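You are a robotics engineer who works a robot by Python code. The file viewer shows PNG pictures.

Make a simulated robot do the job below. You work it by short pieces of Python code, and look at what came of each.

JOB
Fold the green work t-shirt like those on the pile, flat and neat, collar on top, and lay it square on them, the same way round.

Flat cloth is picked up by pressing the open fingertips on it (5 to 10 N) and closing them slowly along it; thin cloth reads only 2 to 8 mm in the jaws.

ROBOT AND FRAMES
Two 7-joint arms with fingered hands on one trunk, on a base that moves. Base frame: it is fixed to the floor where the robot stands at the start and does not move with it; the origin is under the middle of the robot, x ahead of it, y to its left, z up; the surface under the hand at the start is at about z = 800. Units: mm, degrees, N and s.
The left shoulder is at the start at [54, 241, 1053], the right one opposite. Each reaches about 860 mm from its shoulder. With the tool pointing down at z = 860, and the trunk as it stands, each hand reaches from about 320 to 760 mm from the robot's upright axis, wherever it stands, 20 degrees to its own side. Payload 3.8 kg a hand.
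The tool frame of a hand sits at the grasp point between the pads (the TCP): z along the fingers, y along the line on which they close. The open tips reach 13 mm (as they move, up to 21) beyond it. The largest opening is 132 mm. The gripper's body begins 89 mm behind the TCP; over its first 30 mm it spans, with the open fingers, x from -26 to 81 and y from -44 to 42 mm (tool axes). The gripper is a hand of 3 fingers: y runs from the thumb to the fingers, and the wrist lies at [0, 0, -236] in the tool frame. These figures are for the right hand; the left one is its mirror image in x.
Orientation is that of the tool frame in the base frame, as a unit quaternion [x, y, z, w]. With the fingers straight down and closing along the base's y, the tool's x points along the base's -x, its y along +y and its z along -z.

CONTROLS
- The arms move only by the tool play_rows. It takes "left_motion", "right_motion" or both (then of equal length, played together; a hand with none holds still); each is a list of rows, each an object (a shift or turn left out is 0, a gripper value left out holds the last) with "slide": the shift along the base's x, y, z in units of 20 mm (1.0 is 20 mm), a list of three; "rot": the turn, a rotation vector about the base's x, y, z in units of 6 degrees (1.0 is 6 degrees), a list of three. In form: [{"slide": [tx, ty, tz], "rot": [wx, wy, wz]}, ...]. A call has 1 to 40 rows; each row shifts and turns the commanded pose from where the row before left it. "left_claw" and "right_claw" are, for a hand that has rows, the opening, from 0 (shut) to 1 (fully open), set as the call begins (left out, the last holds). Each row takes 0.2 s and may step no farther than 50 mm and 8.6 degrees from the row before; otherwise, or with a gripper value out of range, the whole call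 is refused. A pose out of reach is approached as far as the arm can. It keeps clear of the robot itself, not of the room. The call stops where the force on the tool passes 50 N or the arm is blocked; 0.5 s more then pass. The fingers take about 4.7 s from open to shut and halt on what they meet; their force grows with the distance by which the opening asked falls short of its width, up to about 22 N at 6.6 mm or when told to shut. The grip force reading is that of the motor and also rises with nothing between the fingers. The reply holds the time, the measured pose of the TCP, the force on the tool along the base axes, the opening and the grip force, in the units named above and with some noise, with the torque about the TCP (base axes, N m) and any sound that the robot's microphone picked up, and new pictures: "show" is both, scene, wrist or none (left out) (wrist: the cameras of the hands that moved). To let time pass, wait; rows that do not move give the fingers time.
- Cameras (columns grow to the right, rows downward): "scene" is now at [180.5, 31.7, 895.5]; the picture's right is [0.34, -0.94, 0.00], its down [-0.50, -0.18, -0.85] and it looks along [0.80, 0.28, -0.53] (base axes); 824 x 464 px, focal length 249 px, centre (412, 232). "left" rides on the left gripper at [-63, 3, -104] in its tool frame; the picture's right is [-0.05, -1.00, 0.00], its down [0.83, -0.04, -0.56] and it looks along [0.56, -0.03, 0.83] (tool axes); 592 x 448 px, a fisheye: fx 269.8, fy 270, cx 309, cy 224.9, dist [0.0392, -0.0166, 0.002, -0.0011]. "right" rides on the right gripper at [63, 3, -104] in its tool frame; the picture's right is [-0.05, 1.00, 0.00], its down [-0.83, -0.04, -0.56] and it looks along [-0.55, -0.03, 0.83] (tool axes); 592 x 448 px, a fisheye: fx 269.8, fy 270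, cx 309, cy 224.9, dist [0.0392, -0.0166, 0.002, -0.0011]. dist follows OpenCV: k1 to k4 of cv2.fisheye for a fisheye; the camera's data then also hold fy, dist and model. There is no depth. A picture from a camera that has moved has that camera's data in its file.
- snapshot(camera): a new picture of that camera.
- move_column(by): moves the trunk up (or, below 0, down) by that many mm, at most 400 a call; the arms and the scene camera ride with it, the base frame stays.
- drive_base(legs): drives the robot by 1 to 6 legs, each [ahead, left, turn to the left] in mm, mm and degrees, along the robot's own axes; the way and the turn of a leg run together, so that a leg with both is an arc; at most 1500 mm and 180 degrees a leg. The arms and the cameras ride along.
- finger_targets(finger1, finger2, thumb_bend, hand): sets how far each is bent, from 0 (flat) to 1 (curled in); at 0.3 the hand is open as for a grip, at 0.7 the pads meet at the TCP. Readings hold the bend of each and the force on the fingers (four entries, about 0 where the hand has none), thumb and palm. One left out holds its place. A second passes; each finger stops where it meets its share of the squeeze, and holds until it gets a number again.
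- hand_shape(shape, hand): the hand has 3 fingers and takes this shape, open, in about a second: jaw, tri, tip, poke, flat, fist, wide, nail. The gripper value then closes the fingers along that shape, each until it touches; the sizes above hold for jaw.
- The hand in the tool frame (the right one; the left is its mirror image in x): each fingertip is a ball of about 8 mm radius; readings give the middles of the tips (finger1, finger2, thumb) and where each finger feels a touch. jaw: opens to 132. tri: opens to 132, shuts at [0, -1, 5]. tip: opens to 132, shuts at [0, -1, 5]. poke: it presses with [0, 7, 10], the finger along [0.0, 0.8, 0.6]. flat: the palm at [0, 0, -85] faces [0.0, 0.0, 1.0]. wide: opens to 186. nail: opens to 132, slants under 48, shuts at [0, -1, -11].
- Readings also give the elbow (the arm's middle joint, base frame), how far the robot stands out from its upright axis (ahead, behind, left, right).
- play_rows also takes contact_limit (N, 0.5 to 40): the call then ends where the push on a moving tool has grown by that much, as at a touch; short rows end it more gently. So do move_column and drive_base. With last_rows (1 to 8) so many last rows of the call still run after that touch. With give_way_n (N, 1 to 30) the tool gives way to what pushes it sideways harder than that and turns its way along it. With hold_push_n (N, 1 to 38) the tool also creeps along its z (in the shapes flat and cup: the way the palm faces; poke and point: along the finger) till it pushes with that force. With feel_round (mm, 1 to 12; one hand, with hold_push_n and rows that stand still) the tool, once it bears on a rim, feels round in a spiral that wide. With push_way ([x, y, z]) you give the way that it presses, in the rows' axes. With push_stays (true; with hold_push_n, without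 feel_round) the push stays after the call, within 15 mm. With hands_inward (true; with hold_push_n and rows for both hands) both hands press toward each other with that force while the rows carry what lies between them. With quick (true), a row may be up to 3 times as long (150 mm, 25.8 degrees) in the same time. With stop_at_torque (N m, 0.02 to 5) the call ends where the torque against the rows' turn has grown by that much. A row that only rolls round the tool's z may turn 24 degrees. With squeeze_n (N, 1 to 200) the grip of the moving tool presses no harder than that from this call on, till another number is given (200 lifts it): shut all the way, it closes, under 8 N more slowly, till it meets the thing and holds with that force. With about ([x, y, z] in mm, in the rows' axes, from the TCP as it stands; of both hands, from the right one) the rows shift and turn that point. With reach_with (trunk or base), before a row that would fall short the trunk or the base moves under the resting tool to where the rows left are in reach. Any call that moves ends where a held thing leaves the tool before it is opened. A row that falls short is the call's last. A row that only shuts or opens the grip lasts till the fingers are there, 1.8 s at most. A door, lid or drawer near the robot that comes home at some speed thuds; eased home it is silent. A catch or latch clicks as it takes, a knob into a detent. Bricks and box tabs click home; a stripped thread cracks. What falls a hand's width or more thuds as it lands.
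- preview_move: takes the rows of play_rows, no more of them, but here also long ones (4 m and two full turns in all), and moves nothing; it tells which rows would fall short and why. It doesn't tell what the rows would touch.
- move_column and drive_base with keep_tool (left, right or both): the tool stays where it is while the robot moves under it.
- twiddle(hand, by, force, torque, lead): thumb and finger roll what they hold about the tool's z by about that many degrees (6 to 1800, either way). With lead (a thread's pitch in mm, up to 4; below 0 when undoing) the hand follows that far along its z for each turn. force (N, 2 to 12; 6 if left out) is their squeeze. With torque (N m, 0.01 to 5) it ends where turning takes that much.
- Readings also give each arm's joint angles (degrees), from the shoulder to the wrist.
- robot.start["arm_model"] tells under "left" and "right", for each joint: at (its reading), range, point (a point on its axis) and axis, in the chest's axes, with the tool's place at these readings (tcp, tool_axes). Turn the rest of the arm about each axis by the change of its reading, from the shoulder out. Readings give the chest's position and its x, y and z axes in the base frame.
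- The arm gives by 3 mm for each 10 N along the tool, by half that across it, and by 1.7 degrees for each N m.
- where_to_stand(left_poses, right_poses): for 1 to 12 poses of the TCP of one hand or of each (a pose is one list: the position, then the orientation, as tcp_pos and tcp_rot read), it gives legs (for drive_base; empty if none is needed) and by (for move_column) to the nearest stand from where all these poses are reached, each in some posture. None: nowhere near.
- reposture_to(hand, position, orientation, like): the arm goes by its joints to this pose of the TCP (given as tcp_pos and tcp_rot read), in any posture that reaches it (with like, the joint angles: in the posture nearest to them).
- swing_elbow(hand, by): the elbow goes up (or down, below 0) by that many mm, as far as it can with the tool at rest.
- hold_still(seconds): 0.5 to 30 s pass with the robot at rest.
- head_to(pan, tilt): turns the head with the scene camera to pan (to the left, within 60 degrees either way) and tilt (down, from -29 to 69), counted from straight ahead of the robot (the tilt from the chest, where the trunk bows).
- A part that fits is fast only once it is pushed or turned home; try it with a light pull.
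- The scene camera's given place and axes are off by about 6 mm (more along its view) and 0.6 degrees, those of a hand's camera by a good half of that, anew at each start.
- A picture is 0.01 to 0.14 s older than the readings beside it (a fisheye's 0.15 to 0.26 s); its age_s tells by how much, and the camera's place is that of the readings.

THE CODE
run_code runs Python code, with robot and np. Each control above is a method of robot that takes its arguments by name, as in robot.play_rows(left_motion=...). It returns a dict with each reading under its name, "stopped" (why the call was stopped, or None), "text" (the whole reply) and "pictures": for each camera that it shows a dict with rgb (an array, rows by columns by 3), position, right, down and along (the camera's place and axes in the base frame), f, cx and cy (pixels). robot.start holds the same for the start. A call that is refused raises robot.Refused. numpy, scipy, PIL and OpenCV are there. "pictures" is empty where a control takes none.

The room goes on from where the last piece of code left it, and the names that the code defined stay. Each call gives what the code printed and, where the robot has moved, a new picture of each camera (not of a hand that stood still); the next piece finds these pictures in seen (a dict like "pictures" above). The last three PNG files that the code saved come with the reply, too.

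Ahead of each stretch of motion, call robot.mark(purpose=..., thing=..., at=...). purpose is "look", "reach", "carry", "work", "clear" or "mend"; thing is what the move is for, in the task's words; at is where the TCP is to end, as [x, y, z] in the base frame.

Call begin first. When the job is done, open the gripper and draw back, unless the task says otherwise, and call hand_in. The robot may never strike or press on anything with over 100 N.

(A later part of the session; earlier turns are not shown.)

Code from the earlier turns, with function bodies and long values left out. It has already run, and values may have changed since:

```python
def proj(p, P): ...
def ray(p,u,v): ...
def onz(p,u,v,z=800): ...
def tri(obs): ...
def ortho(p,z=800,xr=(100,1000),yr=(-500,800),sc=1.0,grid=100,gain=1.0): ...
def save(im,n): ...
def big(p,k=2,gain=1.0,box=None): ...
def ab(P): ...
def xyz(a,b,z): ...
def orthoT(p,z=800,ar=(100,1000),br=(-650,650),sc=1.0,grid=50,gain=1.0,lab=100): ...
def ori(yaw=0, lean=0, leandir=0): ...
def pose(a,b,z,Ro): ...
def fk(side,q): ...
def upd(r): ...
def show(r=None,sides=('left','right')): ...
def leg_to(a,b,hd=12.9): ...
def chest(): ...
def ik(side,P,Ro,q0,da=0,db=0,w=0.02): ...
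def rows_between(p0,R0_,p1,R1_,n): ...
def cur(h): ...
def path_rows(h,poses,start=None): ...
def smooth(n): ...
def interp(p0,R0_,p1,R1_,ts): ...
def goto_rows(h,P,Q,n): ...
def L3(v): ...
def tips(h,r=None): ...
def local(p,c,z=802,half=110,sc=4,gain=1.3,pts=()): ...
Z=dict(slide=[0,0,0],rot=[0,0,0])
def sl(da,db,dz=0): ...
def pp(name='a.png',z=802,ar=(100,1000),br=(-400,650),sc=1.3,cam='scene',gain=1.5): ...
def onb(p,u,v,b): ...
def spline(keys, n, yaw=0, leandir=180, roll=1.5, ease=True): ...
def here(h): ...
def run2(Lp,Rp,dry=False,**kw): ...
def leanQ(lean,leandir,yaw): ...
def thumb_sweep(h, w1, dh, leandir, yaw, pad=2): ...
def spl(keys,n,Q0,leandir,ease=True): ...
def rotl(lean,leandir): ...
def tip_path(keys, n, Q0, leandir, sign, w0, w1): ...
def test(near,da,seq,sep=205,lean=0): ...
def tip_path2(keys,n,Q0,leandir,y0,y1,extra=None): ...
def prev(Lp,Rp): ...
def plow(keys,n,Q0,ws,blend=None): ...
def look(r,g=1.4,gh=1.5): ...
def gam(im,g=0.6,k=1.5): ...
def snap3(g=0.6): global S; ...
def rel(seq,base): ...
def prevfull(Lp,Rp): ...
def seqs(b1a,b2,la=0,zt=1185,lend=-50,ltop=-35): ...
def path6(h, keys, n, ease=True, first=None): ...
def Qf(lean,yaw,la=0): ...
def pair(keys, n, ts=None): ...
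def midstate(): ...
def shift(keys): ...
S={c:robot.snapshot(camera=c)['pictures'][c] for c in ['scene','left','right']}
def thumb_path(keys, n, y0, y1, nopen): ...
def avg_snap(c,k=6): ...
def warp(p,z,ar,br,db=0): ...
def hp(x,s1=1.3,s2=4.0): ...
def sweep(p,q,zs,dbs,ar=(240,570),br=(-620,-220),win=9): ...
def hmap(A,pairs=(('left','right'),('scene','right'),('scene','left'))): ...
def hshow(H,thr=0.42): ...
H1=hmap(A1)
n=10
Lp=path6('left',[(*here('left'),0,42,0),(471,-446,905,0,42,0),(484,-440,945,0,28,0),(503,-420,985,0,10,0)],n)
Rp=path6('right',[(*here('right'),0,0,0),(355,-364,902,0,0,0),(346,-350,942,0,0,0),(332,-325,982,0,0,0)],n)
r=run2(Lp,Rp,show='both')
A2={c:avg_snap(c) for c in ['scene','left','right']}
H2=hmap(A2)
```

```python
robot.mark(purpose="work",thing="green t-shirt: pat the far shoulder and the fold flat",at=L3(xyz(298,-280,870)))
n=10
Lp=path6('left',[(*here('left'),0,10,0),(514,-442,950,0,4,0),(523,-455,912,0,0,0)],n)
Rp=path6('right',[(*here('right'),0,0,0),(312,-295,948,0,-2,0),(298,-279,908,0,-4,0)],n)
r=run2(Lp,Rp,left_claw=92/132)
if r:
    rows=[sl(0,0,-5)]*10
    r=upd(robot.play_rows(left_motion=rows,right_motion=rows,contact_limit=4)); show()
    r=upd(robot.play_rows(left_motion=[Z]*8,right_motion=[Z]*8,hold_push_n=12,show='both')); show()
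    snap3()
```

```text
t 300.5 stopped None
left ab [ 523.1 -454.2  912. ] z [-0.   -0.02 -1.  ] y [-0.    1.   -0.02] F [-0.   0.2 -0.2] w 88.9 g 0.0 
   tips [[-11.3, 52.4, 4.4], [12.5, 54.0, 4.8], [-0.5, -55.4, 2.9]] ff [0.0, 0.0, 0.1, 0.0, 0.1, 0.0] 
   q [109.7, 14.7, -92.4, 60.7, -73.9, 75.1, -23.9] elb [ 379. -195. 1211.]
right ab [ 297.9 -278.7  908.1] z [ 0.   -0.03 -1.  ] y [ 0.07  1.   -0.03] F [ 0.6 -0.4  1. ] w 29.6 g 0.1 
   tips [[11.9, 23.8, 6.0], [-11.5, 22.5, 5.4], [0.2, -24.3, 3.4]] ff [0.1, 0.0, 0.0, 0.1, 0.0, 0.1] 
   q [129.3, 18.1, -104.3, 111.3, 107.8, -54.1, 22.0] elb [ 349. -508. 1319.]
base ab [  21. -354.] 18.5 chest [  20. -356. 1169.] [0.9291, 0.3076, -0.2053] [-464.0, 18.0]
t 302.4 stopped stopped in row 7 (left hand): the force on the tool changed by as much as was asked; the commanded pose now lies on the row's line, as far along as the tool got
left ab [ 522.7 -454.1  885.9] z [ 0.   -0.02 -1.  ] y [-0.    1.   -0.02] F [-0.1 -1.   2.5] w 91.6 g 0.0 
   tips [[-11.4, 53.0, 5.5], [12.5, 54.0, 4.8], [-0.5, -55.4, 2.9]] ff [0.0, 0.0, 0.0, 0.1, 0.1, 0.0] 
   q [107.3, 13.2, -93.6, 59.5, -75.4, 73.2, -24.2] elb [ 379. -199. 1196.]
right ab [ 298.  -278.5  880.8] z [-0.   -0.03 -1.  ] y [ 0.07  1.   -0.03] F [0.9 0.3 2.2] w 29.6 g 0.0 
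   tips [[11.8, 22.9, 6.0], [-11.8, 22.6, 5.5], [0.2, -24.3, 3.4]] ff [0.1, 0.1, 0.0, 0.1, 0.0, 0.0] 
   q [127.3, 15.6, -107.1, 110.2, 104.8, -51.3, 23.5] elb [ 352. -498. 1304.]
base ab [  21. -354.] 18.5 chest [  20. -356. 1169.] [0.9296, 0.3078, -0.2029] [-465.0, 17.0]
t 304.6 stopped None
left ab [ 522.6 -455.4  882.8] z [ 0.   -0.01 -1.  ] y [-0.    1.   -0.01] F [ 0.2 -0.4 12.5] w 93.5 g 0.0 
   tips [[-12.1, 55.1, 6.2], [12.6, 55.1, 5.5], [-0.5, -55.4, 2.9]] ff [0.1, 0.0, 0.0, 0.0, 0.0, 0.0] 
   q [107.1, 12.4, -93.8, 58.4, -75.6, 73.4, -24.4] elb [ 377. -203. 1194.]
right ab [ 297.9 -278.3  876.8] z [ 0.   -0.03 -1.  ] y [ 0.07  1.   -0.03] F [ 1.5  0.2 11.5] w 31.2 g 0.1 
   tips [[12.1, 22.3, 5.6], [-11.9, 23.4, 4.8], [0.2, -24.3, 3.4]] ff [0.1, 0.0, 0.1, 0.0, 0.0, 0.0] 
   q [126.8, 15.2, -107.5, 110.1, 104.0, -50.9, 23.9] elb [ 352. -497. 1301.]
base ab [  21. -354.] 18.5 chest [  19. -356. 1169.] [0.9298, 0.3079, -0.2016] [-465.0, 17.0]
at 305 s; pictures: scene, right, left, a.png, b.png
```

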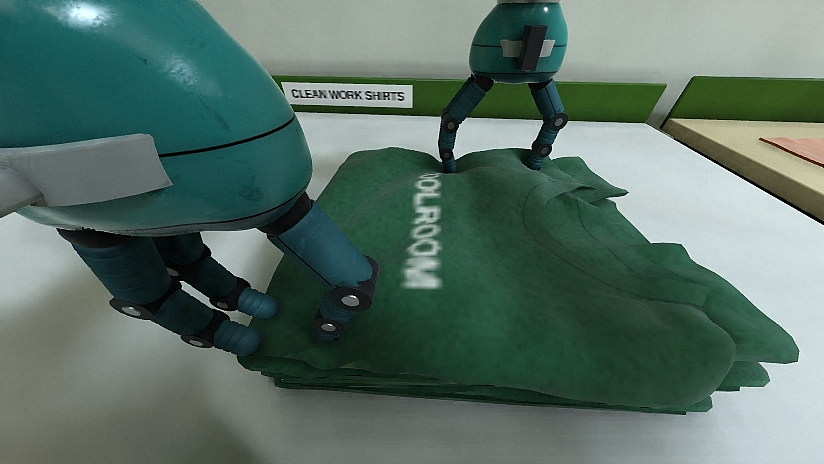

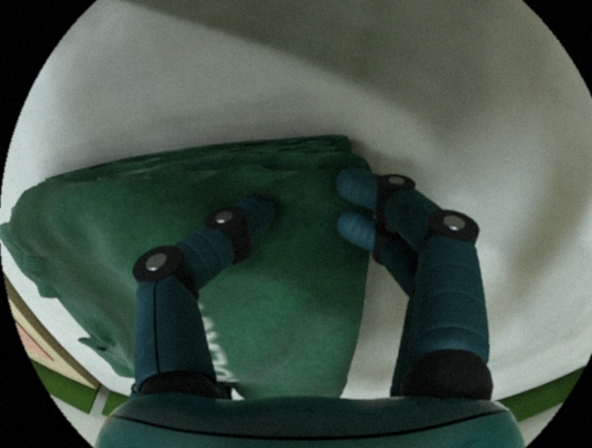

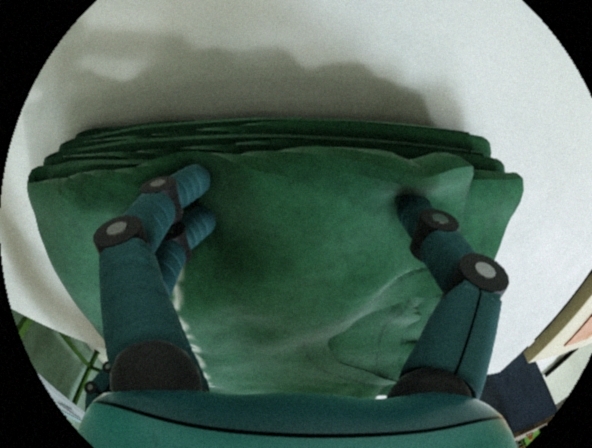

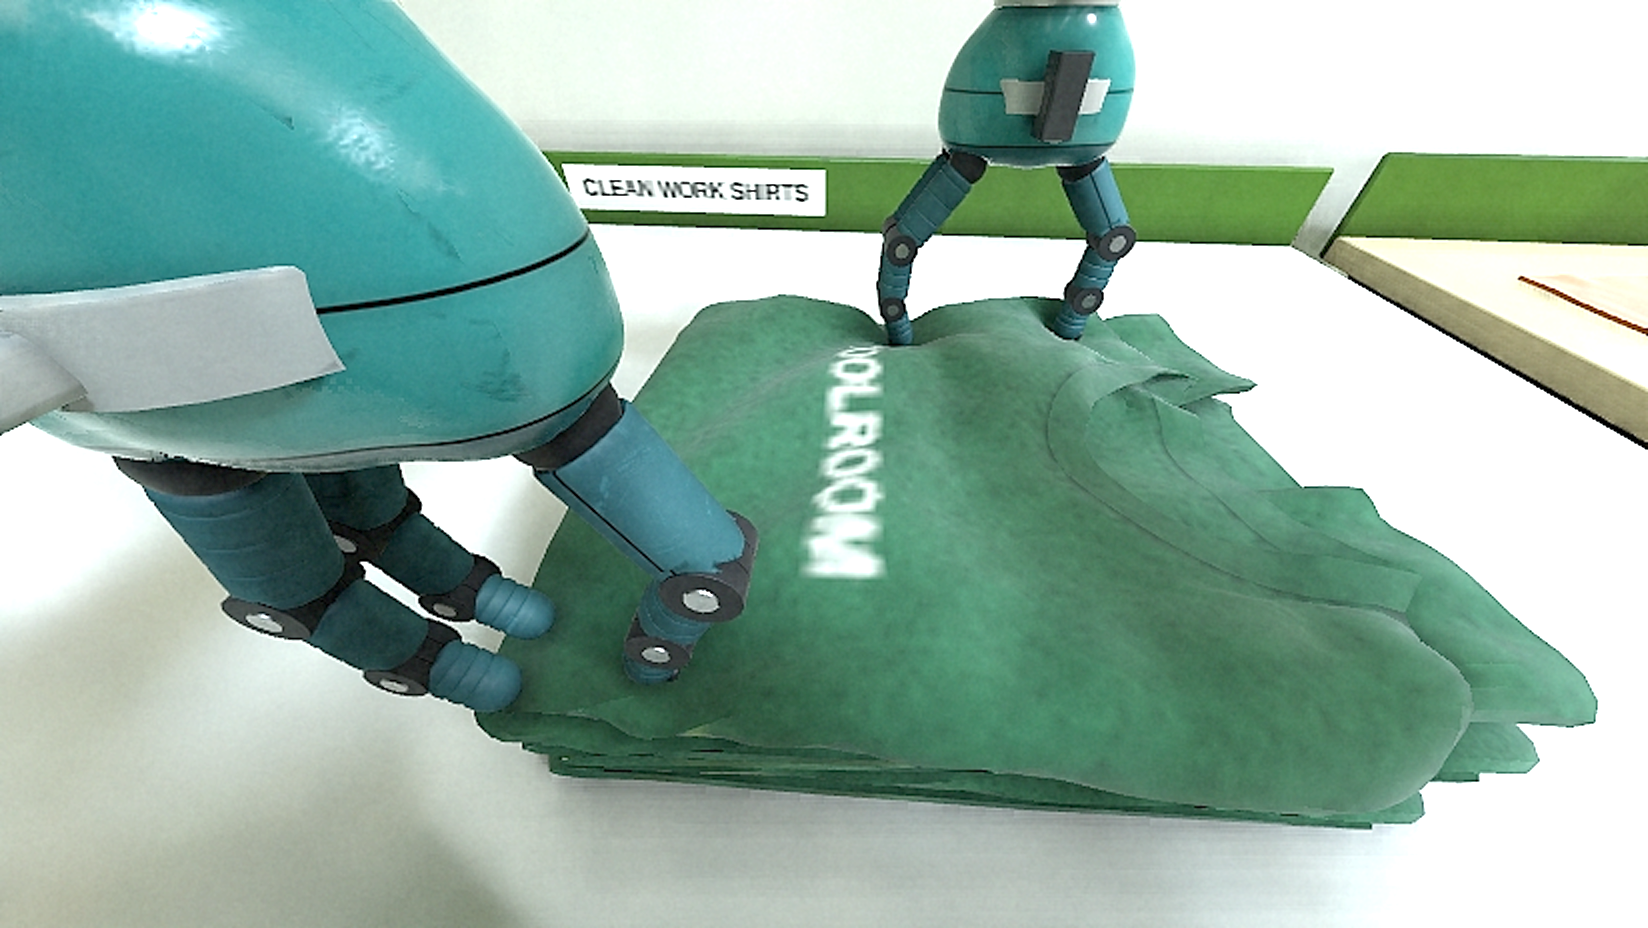

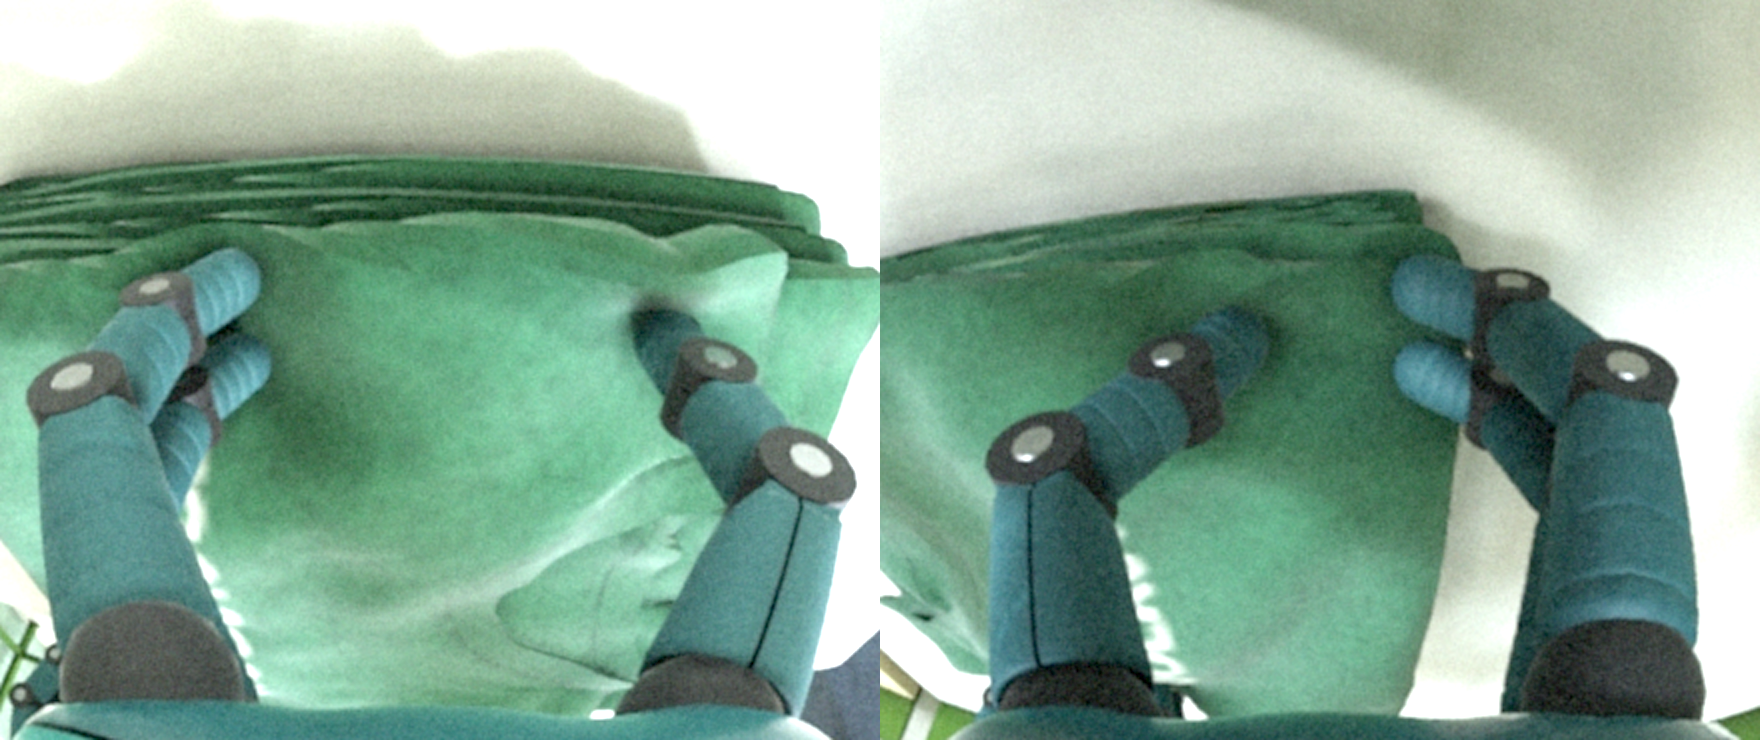

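```python
robot.mark(purpose="work",thing="green t-shirt: pat the middle and the far fold corner flat",at=L3(xyz(425,-386,882)))
n=14
Lp=path6('left',[(*here('left'),0,0,0),(524,-452,918,0,0,0),(527,-400,940,0,-1,0),(527,-320,935,0,-2,0),(526,-294,915,0,-3,0)],n)
Rp=path6('right',[(*here('right'),0,-4,0),(300,-281,912,0,-3,0),(330,-320,938,0,-1,0),(385,-375,936,0,0,0),(423,-390,916,0,0,0)],n)
r=run2(Lp,Rp,left_claw=34/132,show='both')
if r: snap3()
```

```text
t 306.4 stopped stopped in row 6 (right hand): the held thing left the tool; the commanded pose is now the measured one
left ab [ 525.5 -441.8  922.3] z [-0.   -0.05 -1.  ] y [ 0.01  1.   -0.05] F [-0.2 -0.2 -0.2] w 33.8 g 0.0 
   tips [[-12.3, 23.0, 5.5], [11.4, 22.6, 5.2], [-0.6, -24.7, 3.4]] ff [0.1, 0.1, 0.0, 0.0, 0.0, 0.0] 
   q [109.4, 18.1, -91.4, 64.0, -73.9, 74.8, -24.6] elb [ 382. -176. 1218.]
right ab [ 305.3 -289.2  919.4] z [-0.   -0.02 -1.  ] y [ 0.05  1.   -0.02] F [ 0.4 -0.6  1.1] w 28.5 g 0.0 
   tips [[12.3, 23.3, 4.6], [-11.4, 22.8, 4.9], [0.2, -24.3, 3.4]] ff [0.0, 0.0, 0.0, 0.0, 0.0, 0.0] 
   q [128.9, 21.3, -103.7, 112.7, 107.9, -55.0, 19.3] elb [ 351. -527. 1324.]
base ab [  21. -354.] 18.5 chest [  20. -356. 1169.] [0.9296, 0.3078, -0.2028] [-464.0, 17.0]
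at 306 s; pictures: scene, right, left, a.png, b.png
```

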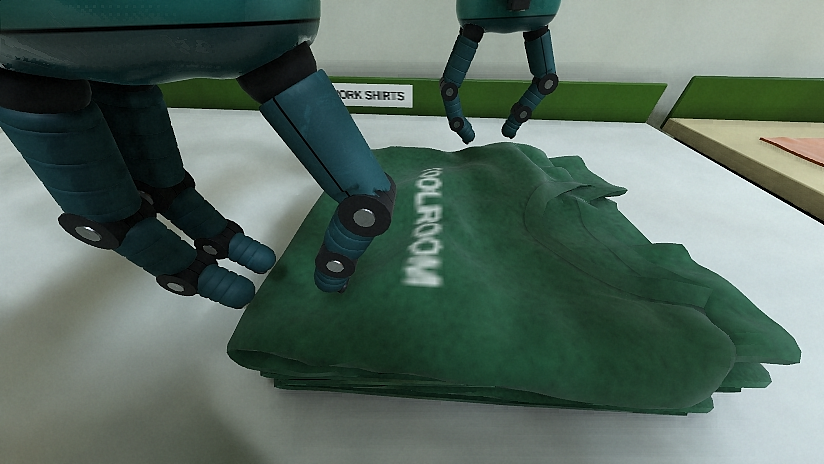

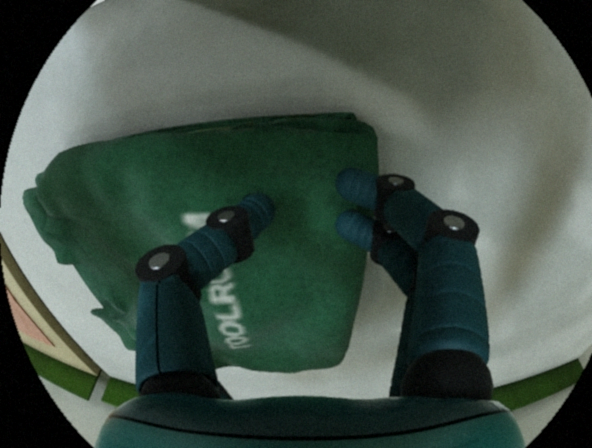

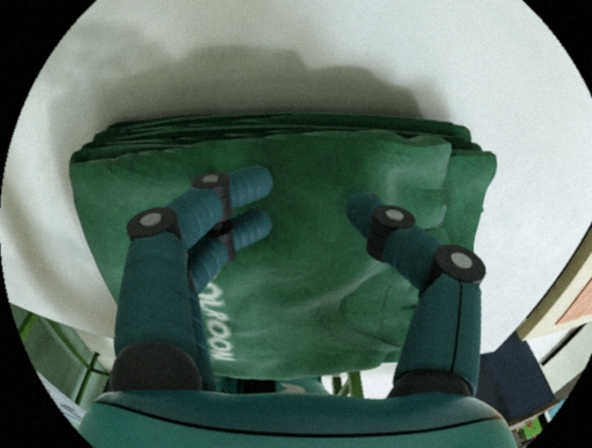

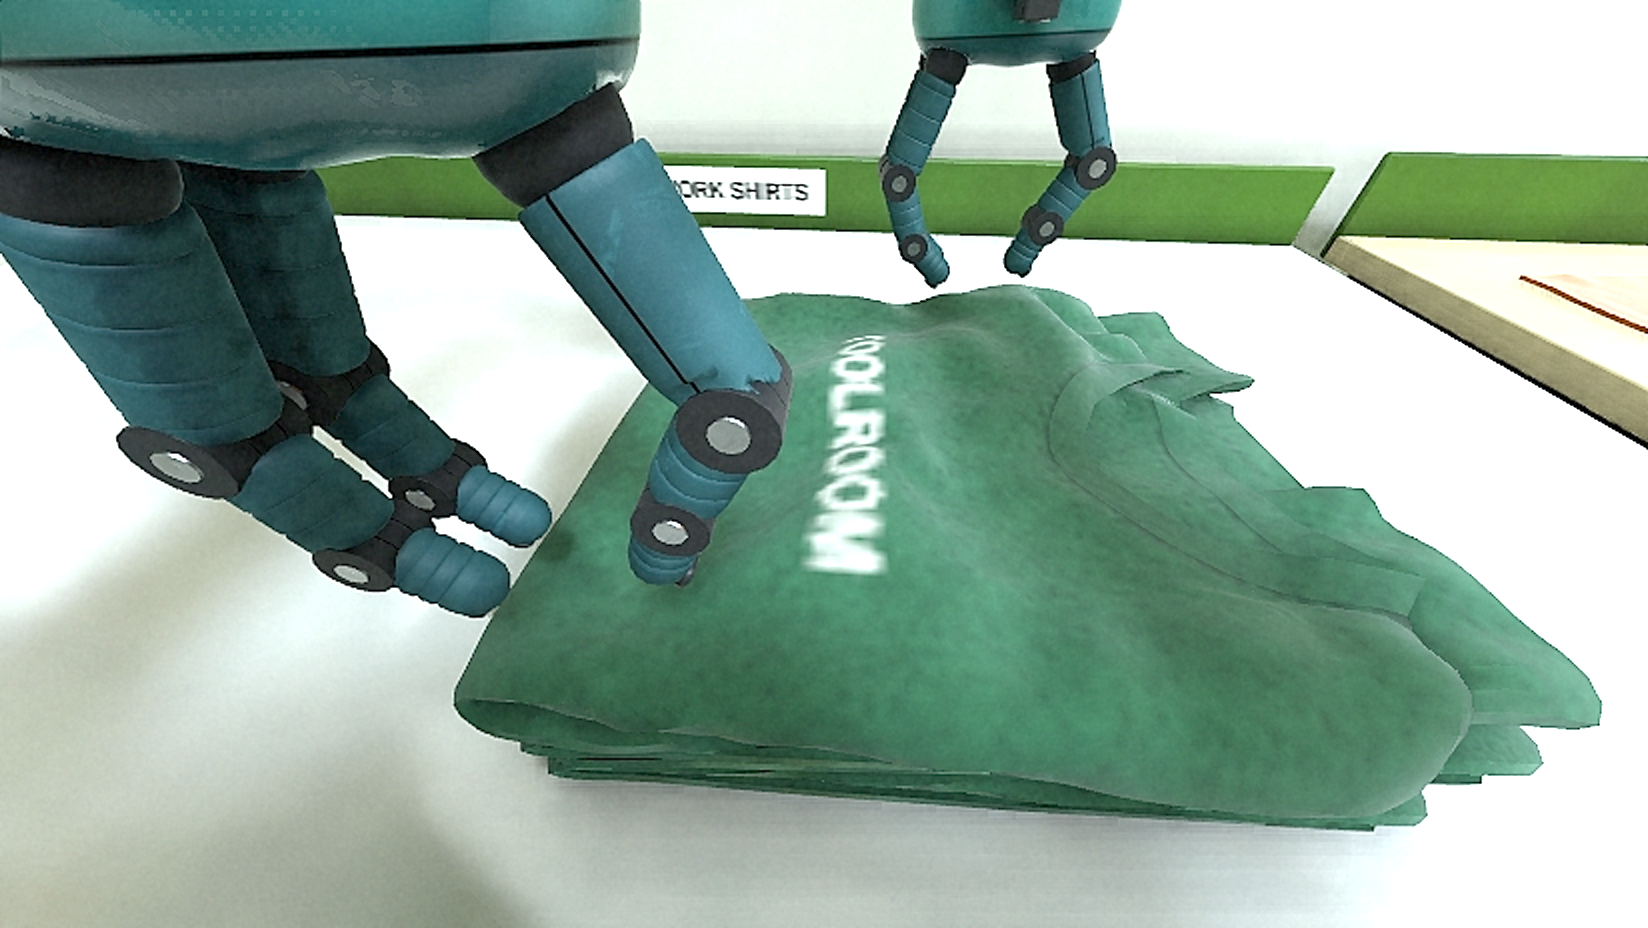

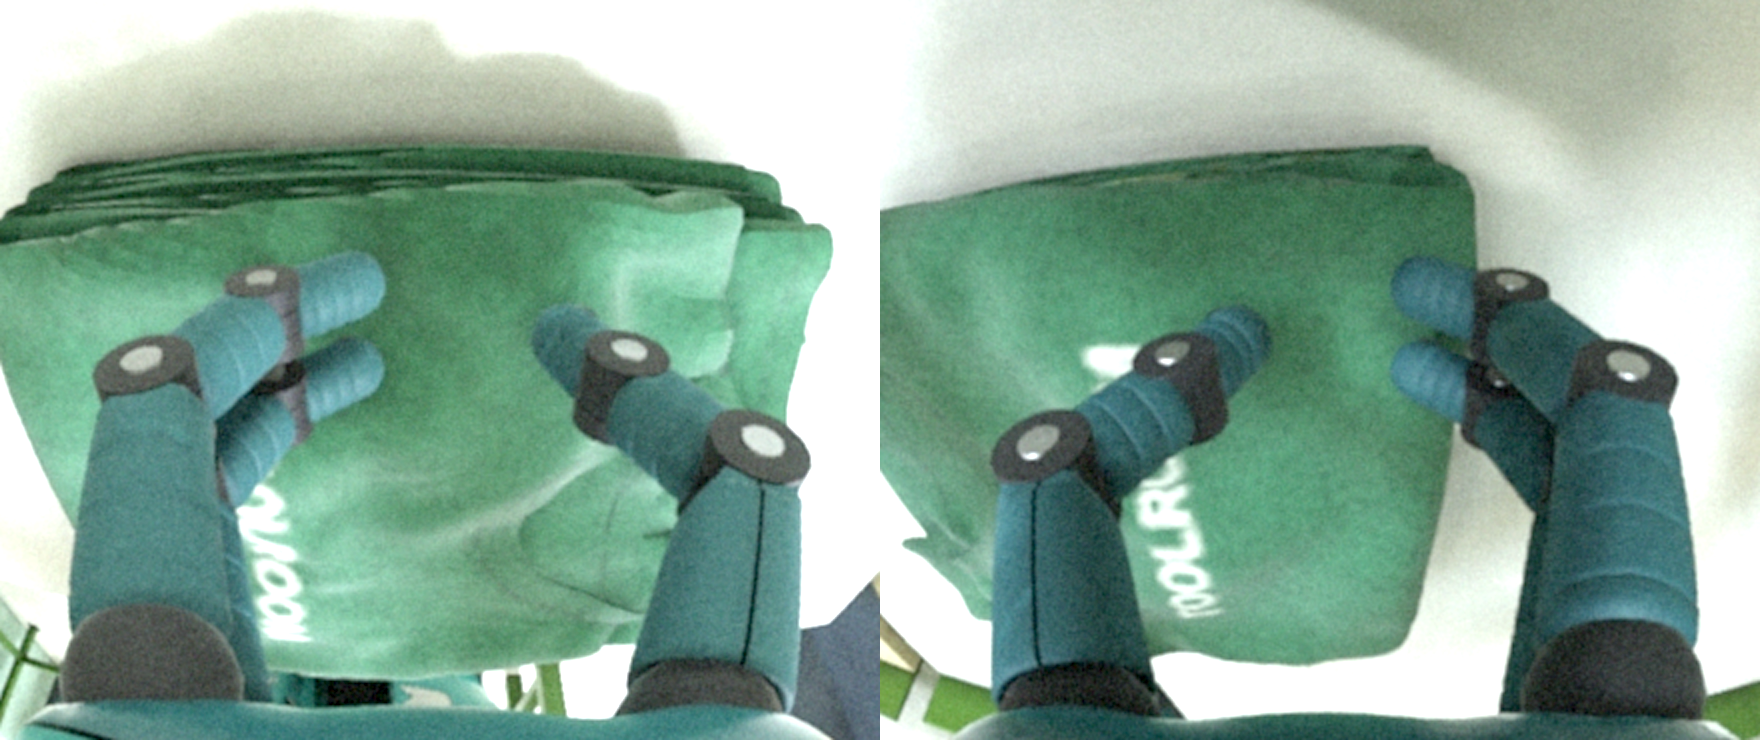

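```python
robot.mark(purpose="work",thing="green t-shirt: pat the far edge flat",at=L3(xyz(520,-400,884)))
n=17
Lp=path6('left',[(*here('left'),0,0,0),(523,-425,926,0,0,0),(521,-408,922,0,0,0),(520,-400,912,0,0,0)],n)
Rp=path6('right',[(*here('right'),0,-3,0),(328,-335,985,0,-2,0),(325,-445,1040,0,0,0),(310,-525,1065,0,0,0)],n)
r=run2(Lp,Rp,left_claw=1.0,right_claw=1.0)
if r:
    r=upd(robot.play_rows(left_motion=[sl(0,0,-5)]*9,contact_limit=4)); show(sides=('left',))
    r=upd(robot.play_rows(left_motion=[Z]*7,hold_push_n=12,show='both')); show(sides=('left',))
    snap3()
```

```text
t 310.3 stopped None
left ab [ 520.  -400.3  912.3] z [-0.   -0.03 -1.  ] y [-0.    1.   -0.03] F [0.2 0.  0.3] w 130.3 g 0.1 
   tips [[-11.8, 73.4, 6.0], [11.9, 73.8, 5.2], [-0.7, -75.4, 4.2]] ff [0.0, 0.1, 0.0, 0.0, 0.0, 0.0] 
   q [107.8, 24.7, -93.0, 72.7, -75.6, 73.1, -22.5] elb [ 384. -138. 1222.]
right ab [ 309.9 -524.8 1064.4] z [-0.   -0.02 -1.  ] y [ 0.    1.   -0.02] F [ 0.4 -0.4  1. ] w 130.7 g 0.0 
   tips [[12.1, 73.9, 5.3], [-12.0, 74.2, 4.6], [0.4, -76.4, 4.0]] ff [0.0, 0.0, 0.1, 0.0, 0.0, 0.0] 
   q [135.0, 76.4, -99.8, 137.4, 119.0, -75.5, -10.1] elb [ 233. -801. 1368.]
base ab [  21. -354.] 18.5 chest [  19. -356. 1171.] [0.9308, 0.3082, -0.1964] [-464.0, 17.0]
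t 312.2 stopped stopped in row 7 (left hand): the force on the tool changed by as much as was asked; the commanded pose now lies on the row's line, as far along as the tool got
left ab [ 520.2 -400.2  886.5] z [-0.   -0.03 -1.  ] y [-0.    1.   -0.03] F [ 0.  -0.2  2.1] w 131.5 g 0.1 
   tips [[-11.7, 74.7, 3.9], [11.9, 73.8, 5.2], [-0.2, -76.2, 4.1]] ff [0.0, 0.1, 0.0, 0.1, 0.1, 0.1] 
   q [105.5, 23.4, -94.0, 71.7, -77.3, 71.2, -22.4] elb [ 385. -141. 1207.]
base ab [  21. -354.] 18.5 chest [  19. -356. 1170.] [0.9308, 0.3082, -0.1966] [-466.0, 16.0]
t 314.2 stopped None
left ab [ 520.5 -401.   882.2] z [-0.   -0.02 -1.  ] y [-0.01  1.   -0.02] F [ 0.   0.7 11.3] w 131.1 g 0.1 
   tips [[-12.1, 75.1, 4.4], [12.6, 75.6, 5.1], [-0.2, -76.2, 4.1]] ff [0.1, 0.1, 0.0, 0.0, 0.0, 0.1] 
   q [105.2, 22.9, -94.2, 71.1, -77.6, 71.0, -22.4] elb [ 386. -143. 1204.]
base ab [  21. -354.] 18.5 chest [  18. -356. 1171.] [0.9309, 0.3083, -0.1957] [-466.0, 16.0]
at 314 s; pictures: scene, right, left, a.png, b.png
```

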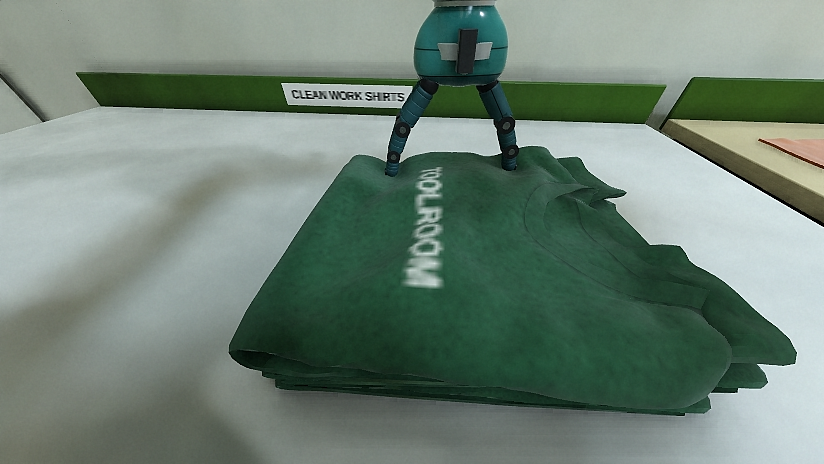

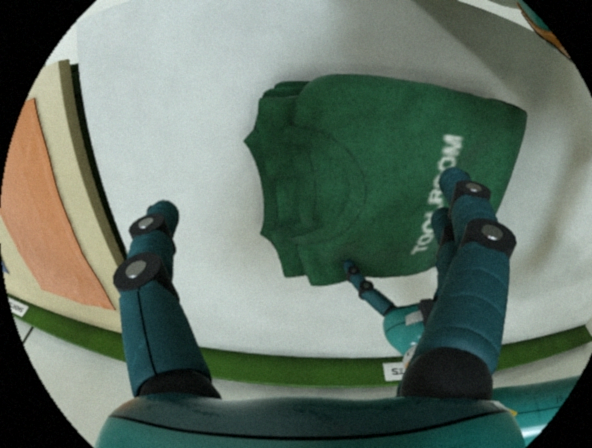

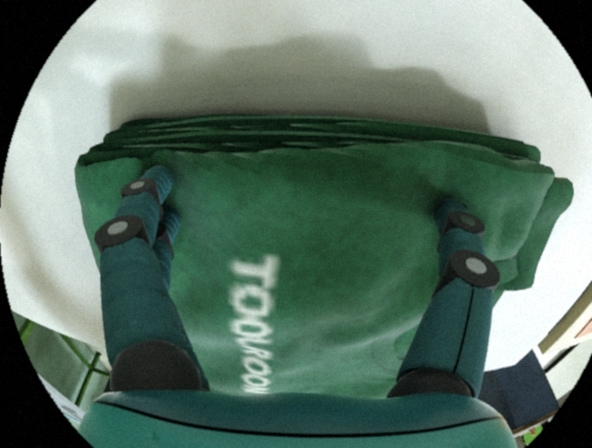

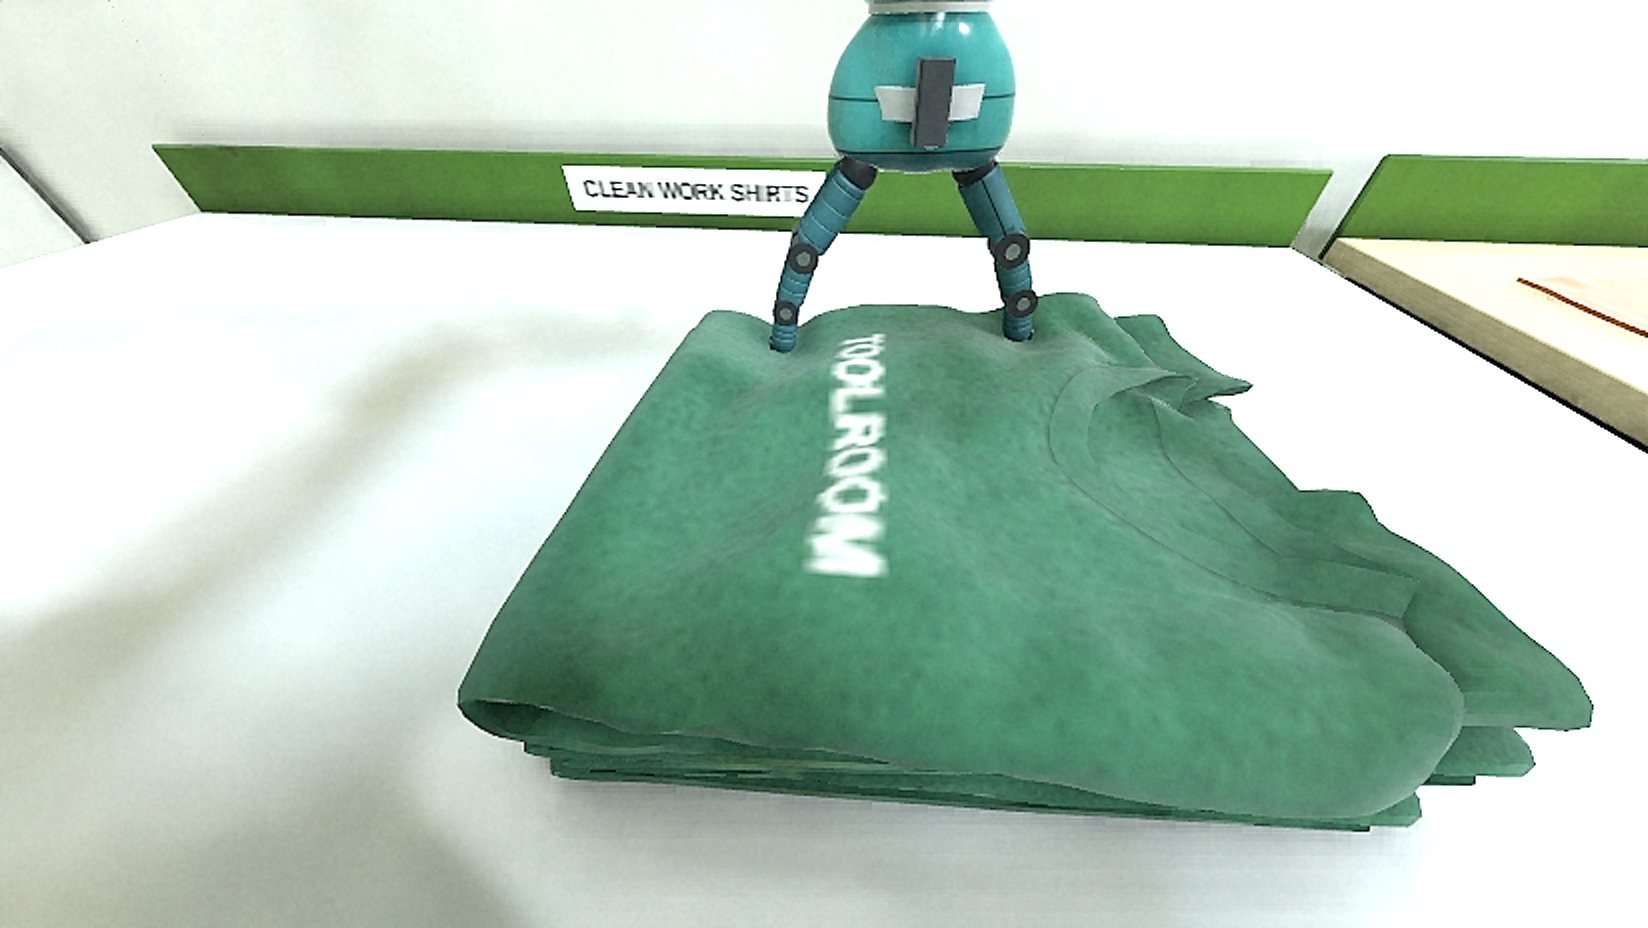

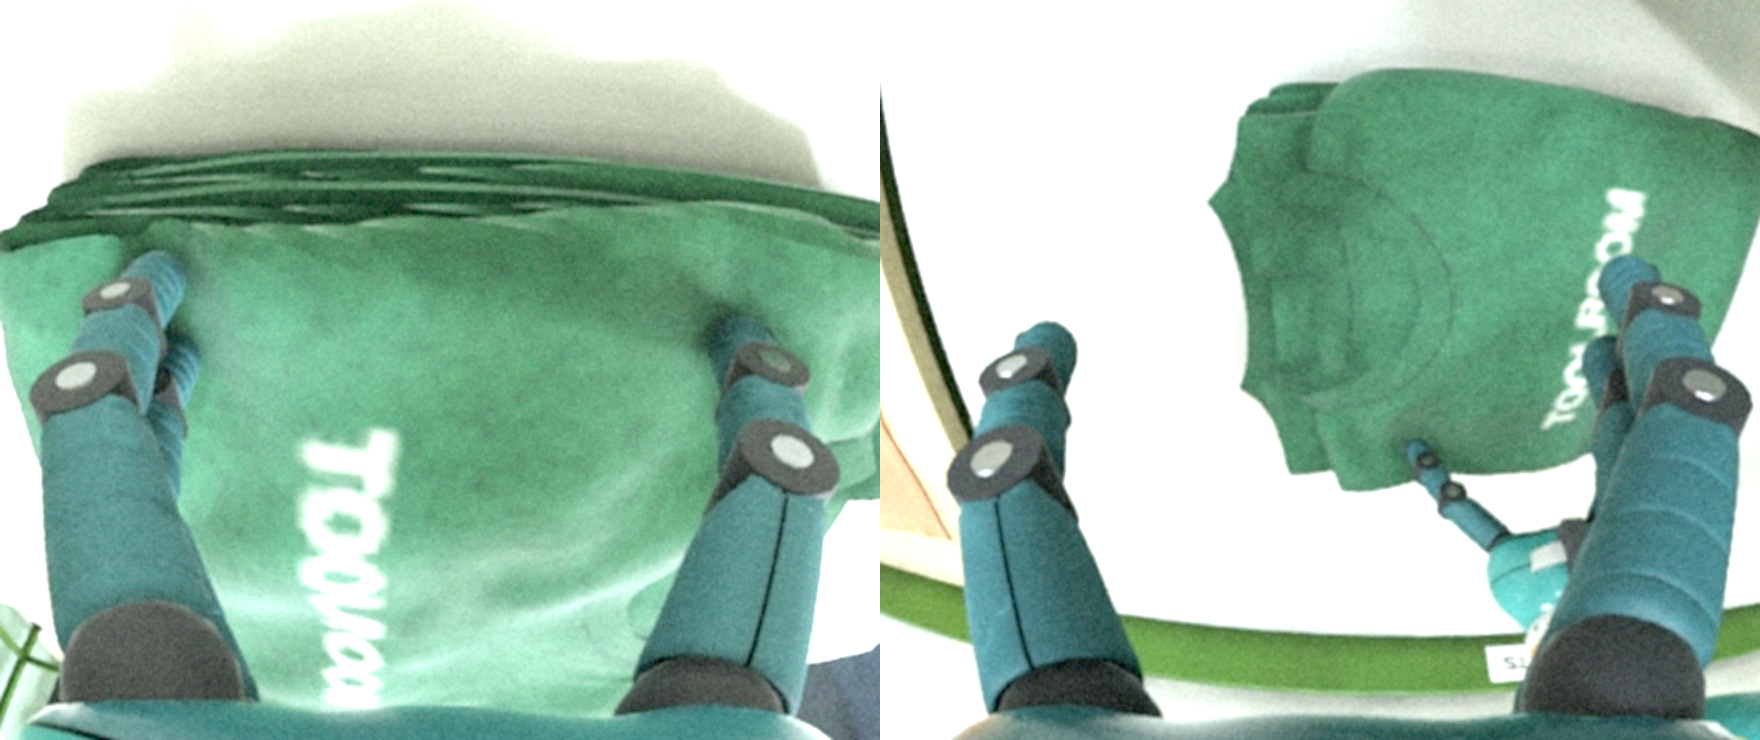

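```python
A3={c:avg_snap(c) for c in ['scene','left','right']}
H3=hmap(A3); save(hshow(H3,0.36),'a.png')
save(np.hstack([gam(orthoT(S[c],z,(220,600),(-640,-200),1.8,grid=20,gain=1,lab=40),0.8,1.3) for c,z in [('scene',872),('right',862)]]),'c.png')
```

```text
left right db -5 0.25
scene right db -3 0.39
scene left db 4 0.26
at 315 s; pictures: a.png, c.png
```

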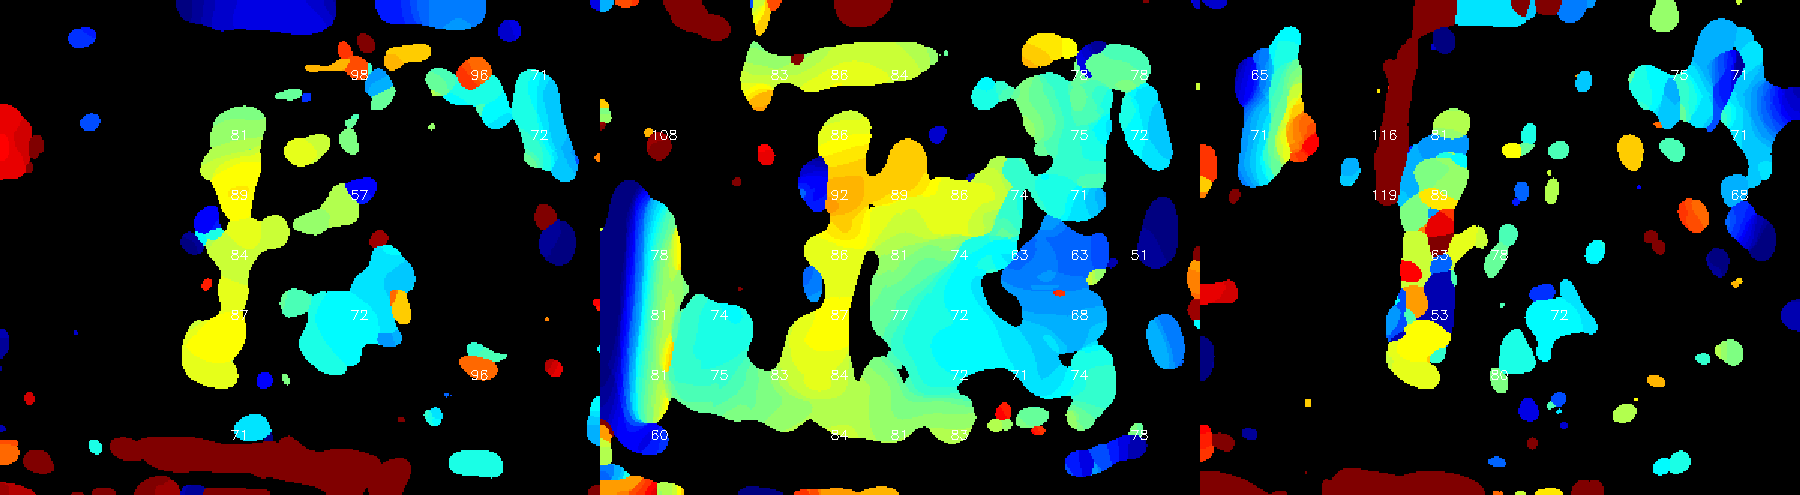

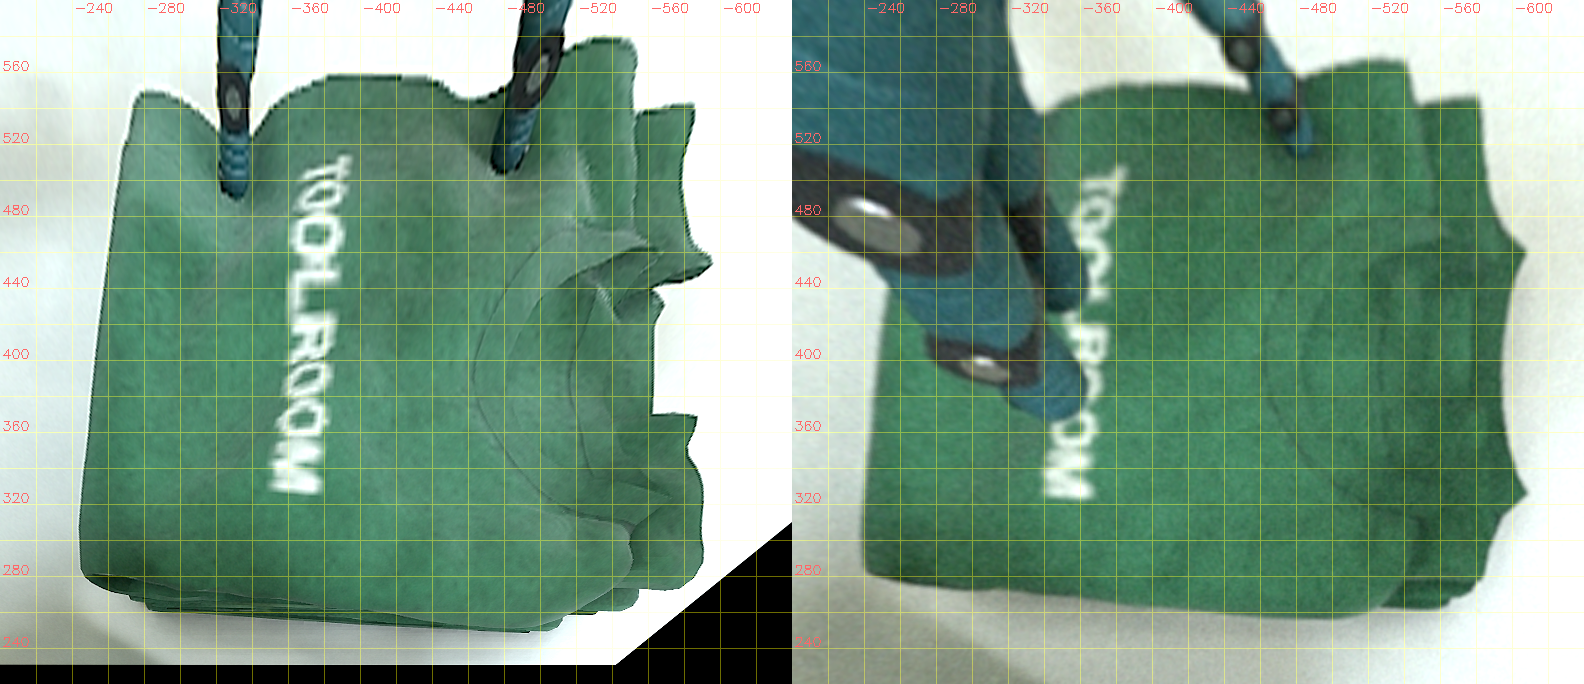

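```python
robot.mark(purpose="work",thing="green t-shirt: pat the middle flat",at=L3(xyz(455,-392,885)))
n=16
Lp=path6('left',[(*here('left'),0,0,0),(519,-400,920,0,1,0),(495,-397,934,0,9,0),(466,-393,926,0,17,0),(455,-392,911,0,20,0)],n)
r=run2(Lp[:5],None)
r=run2(Lp[5:],None,left_claw=60/132)
if r:
    r=upd(robot.play_rows(left_motion=[sl(0,0,-5)]*8,contact_limit=4)); show(sides=('left',))
    r=upd(robot.play_rows(left_motion=[Z]*7,hold_push_n=12,show='scene')); show(sides=('left',))
    save(gam(big(r['pictures']['scene'],2,1),0.75,1.4),'c.png')
```

```text
t 317.0 stopped None
left ab [ 518.6 -399.3  917.7] z [ 0.   -0.03 -1.  ] y [-0.01  1.   -0.03] F [-0.1 -0.1 -0.2] w 131.5 g 0.1 
   tips [[-12.0, 73.7, 5.4], [12.6, 74.2, 5.0], [0.3, -75.8, 4.3]] ff [0.0, 0.0, 0.1, 0.0, 0.0, 0.0] 
   q [108.0, 25.5, -92.5, 74.1, -76.1, 73.2, -21.1] elb [ 384. -134. 1225.]
right ab [ 309.9 -524.7 1064.7] z [-0.   -0.02 -1.  ] y [ 0.    1.   -0.02] F [ 0.4 -0.6  0.8] w 130.7 g 0.0 
   tips [[12.1, 73.9, 5.3], [-12.0, 74.2, 4.6], [0.4, -76.4, 4.0]] ff [0.0, 0.1, 0.1, 0.0, 0.0, 0.0] 
   q [135.1, 76.4, -99.8, 137.4, 119.1, -75.5, -10.0] elb [ 233. -801. 1368.]
base ab [  21. -354.] 18.5 chest [  19. -356. 1171.] [0.9308, 0.3082, -0.1966] [-466.0, 16.0]
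t 319.5 stopped None
left ab [ 454.1 -392.2  910.2] z [ 0.01 -0.03 -1.  ] y [-0.34  0.94 -0.03] F [0.2 0.  0.1] w 59.7 g 0.0 
   tips [[-12.1, 38.5, 5.4], [12.5, 38.1, 5.0], [0.0, -39.1, 4.5]] ff [0.0, 0.0, 0.0, 0.0, 0.0, 0.1] 
   q [110.1, 30.2, -95.1, 92.2, -78.8, 68.5, 11.7] elb [ 382. -113. 1243.]
right ab [ 309.8 -524.7 1064.5] z [-0.   -0.02 -1.  ] y [ 0.    1.   -0.02] F [ 0.4 -0.7  0.8] w 130.7 g 0.1 
   tips [[12.1, 73.9, 5.3], [-12.0, 74.2, 4.6], [0.4, -76.4, 4.0]] ff [0.0, 0.0, 0.0, 0.0, 0.0, 0.0] 
   q [135.1, 76.4, -99.8, 137.4, 119.1, -75.5, -10.0] elb [ 233. -801. 1368.]
base ab [  21. -354.] 18.5 chest [  19. -356. 1171.] [0.9308, 0.3082, -0.1964] [-466.0, 16.0]
t 321.4 stopped stopped in row 7 (left hand): the force on the tool changed by as much as was asked; the commanded pose now lies on the row's line, as far along as the tool got
left ab [ 454.8 -392.2  888.4] z [ 0.01 -0.03 -1.  ] y [-0.34  0.94 -0.03] F [0.5 0.2 3. ] w 59.7 g 0.0 
   tips [[-12.1, 38.5, 5.4], [12.5, 38.1, 5.0], [0.0, -39.1, 4.5]] ff [0.1, 0.1, 0.0, 0.1, 0.0, 0.0] 
   q [108.2, 29.0, -96.2, 91.3, -80.7, 67.0, 11.9] elb [ 384. -115. 1229.]
base ab [  21. -354.] 18.5 chest [  19. -356. 1171.] [0.9308, 0.3082, -0.1965] [-466.0, 16.0]
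t 323.0 stopped None
left ab [ 455.  -392.5  885.3] z [ 0.01 -0.02 -1.  ] y [-0.34  0.94 -0.02] F [ 0.3  0.1 12.5] w 60.0 g 0.0 
   tips [[-12.1, 38.5, 5.4], [12.5, 38.1, 5.0], [0.0, -39.1, 4.5]] ff [0.0, 0.0, 0.0, 0.0, 0.1, 0.1] 
   q [107.8, 28.6, -96.4, 90.9, -80.9, 66.9, 11.8] elb [ 384. -116. 1227.]
base ab [  21. -354.] 18.5 chest [  18. -356. 1171.] [0.931, 0.3082, -0.1957] [-466.0, 16.0]
at 323 s; pictures: scene, left, c.png
```

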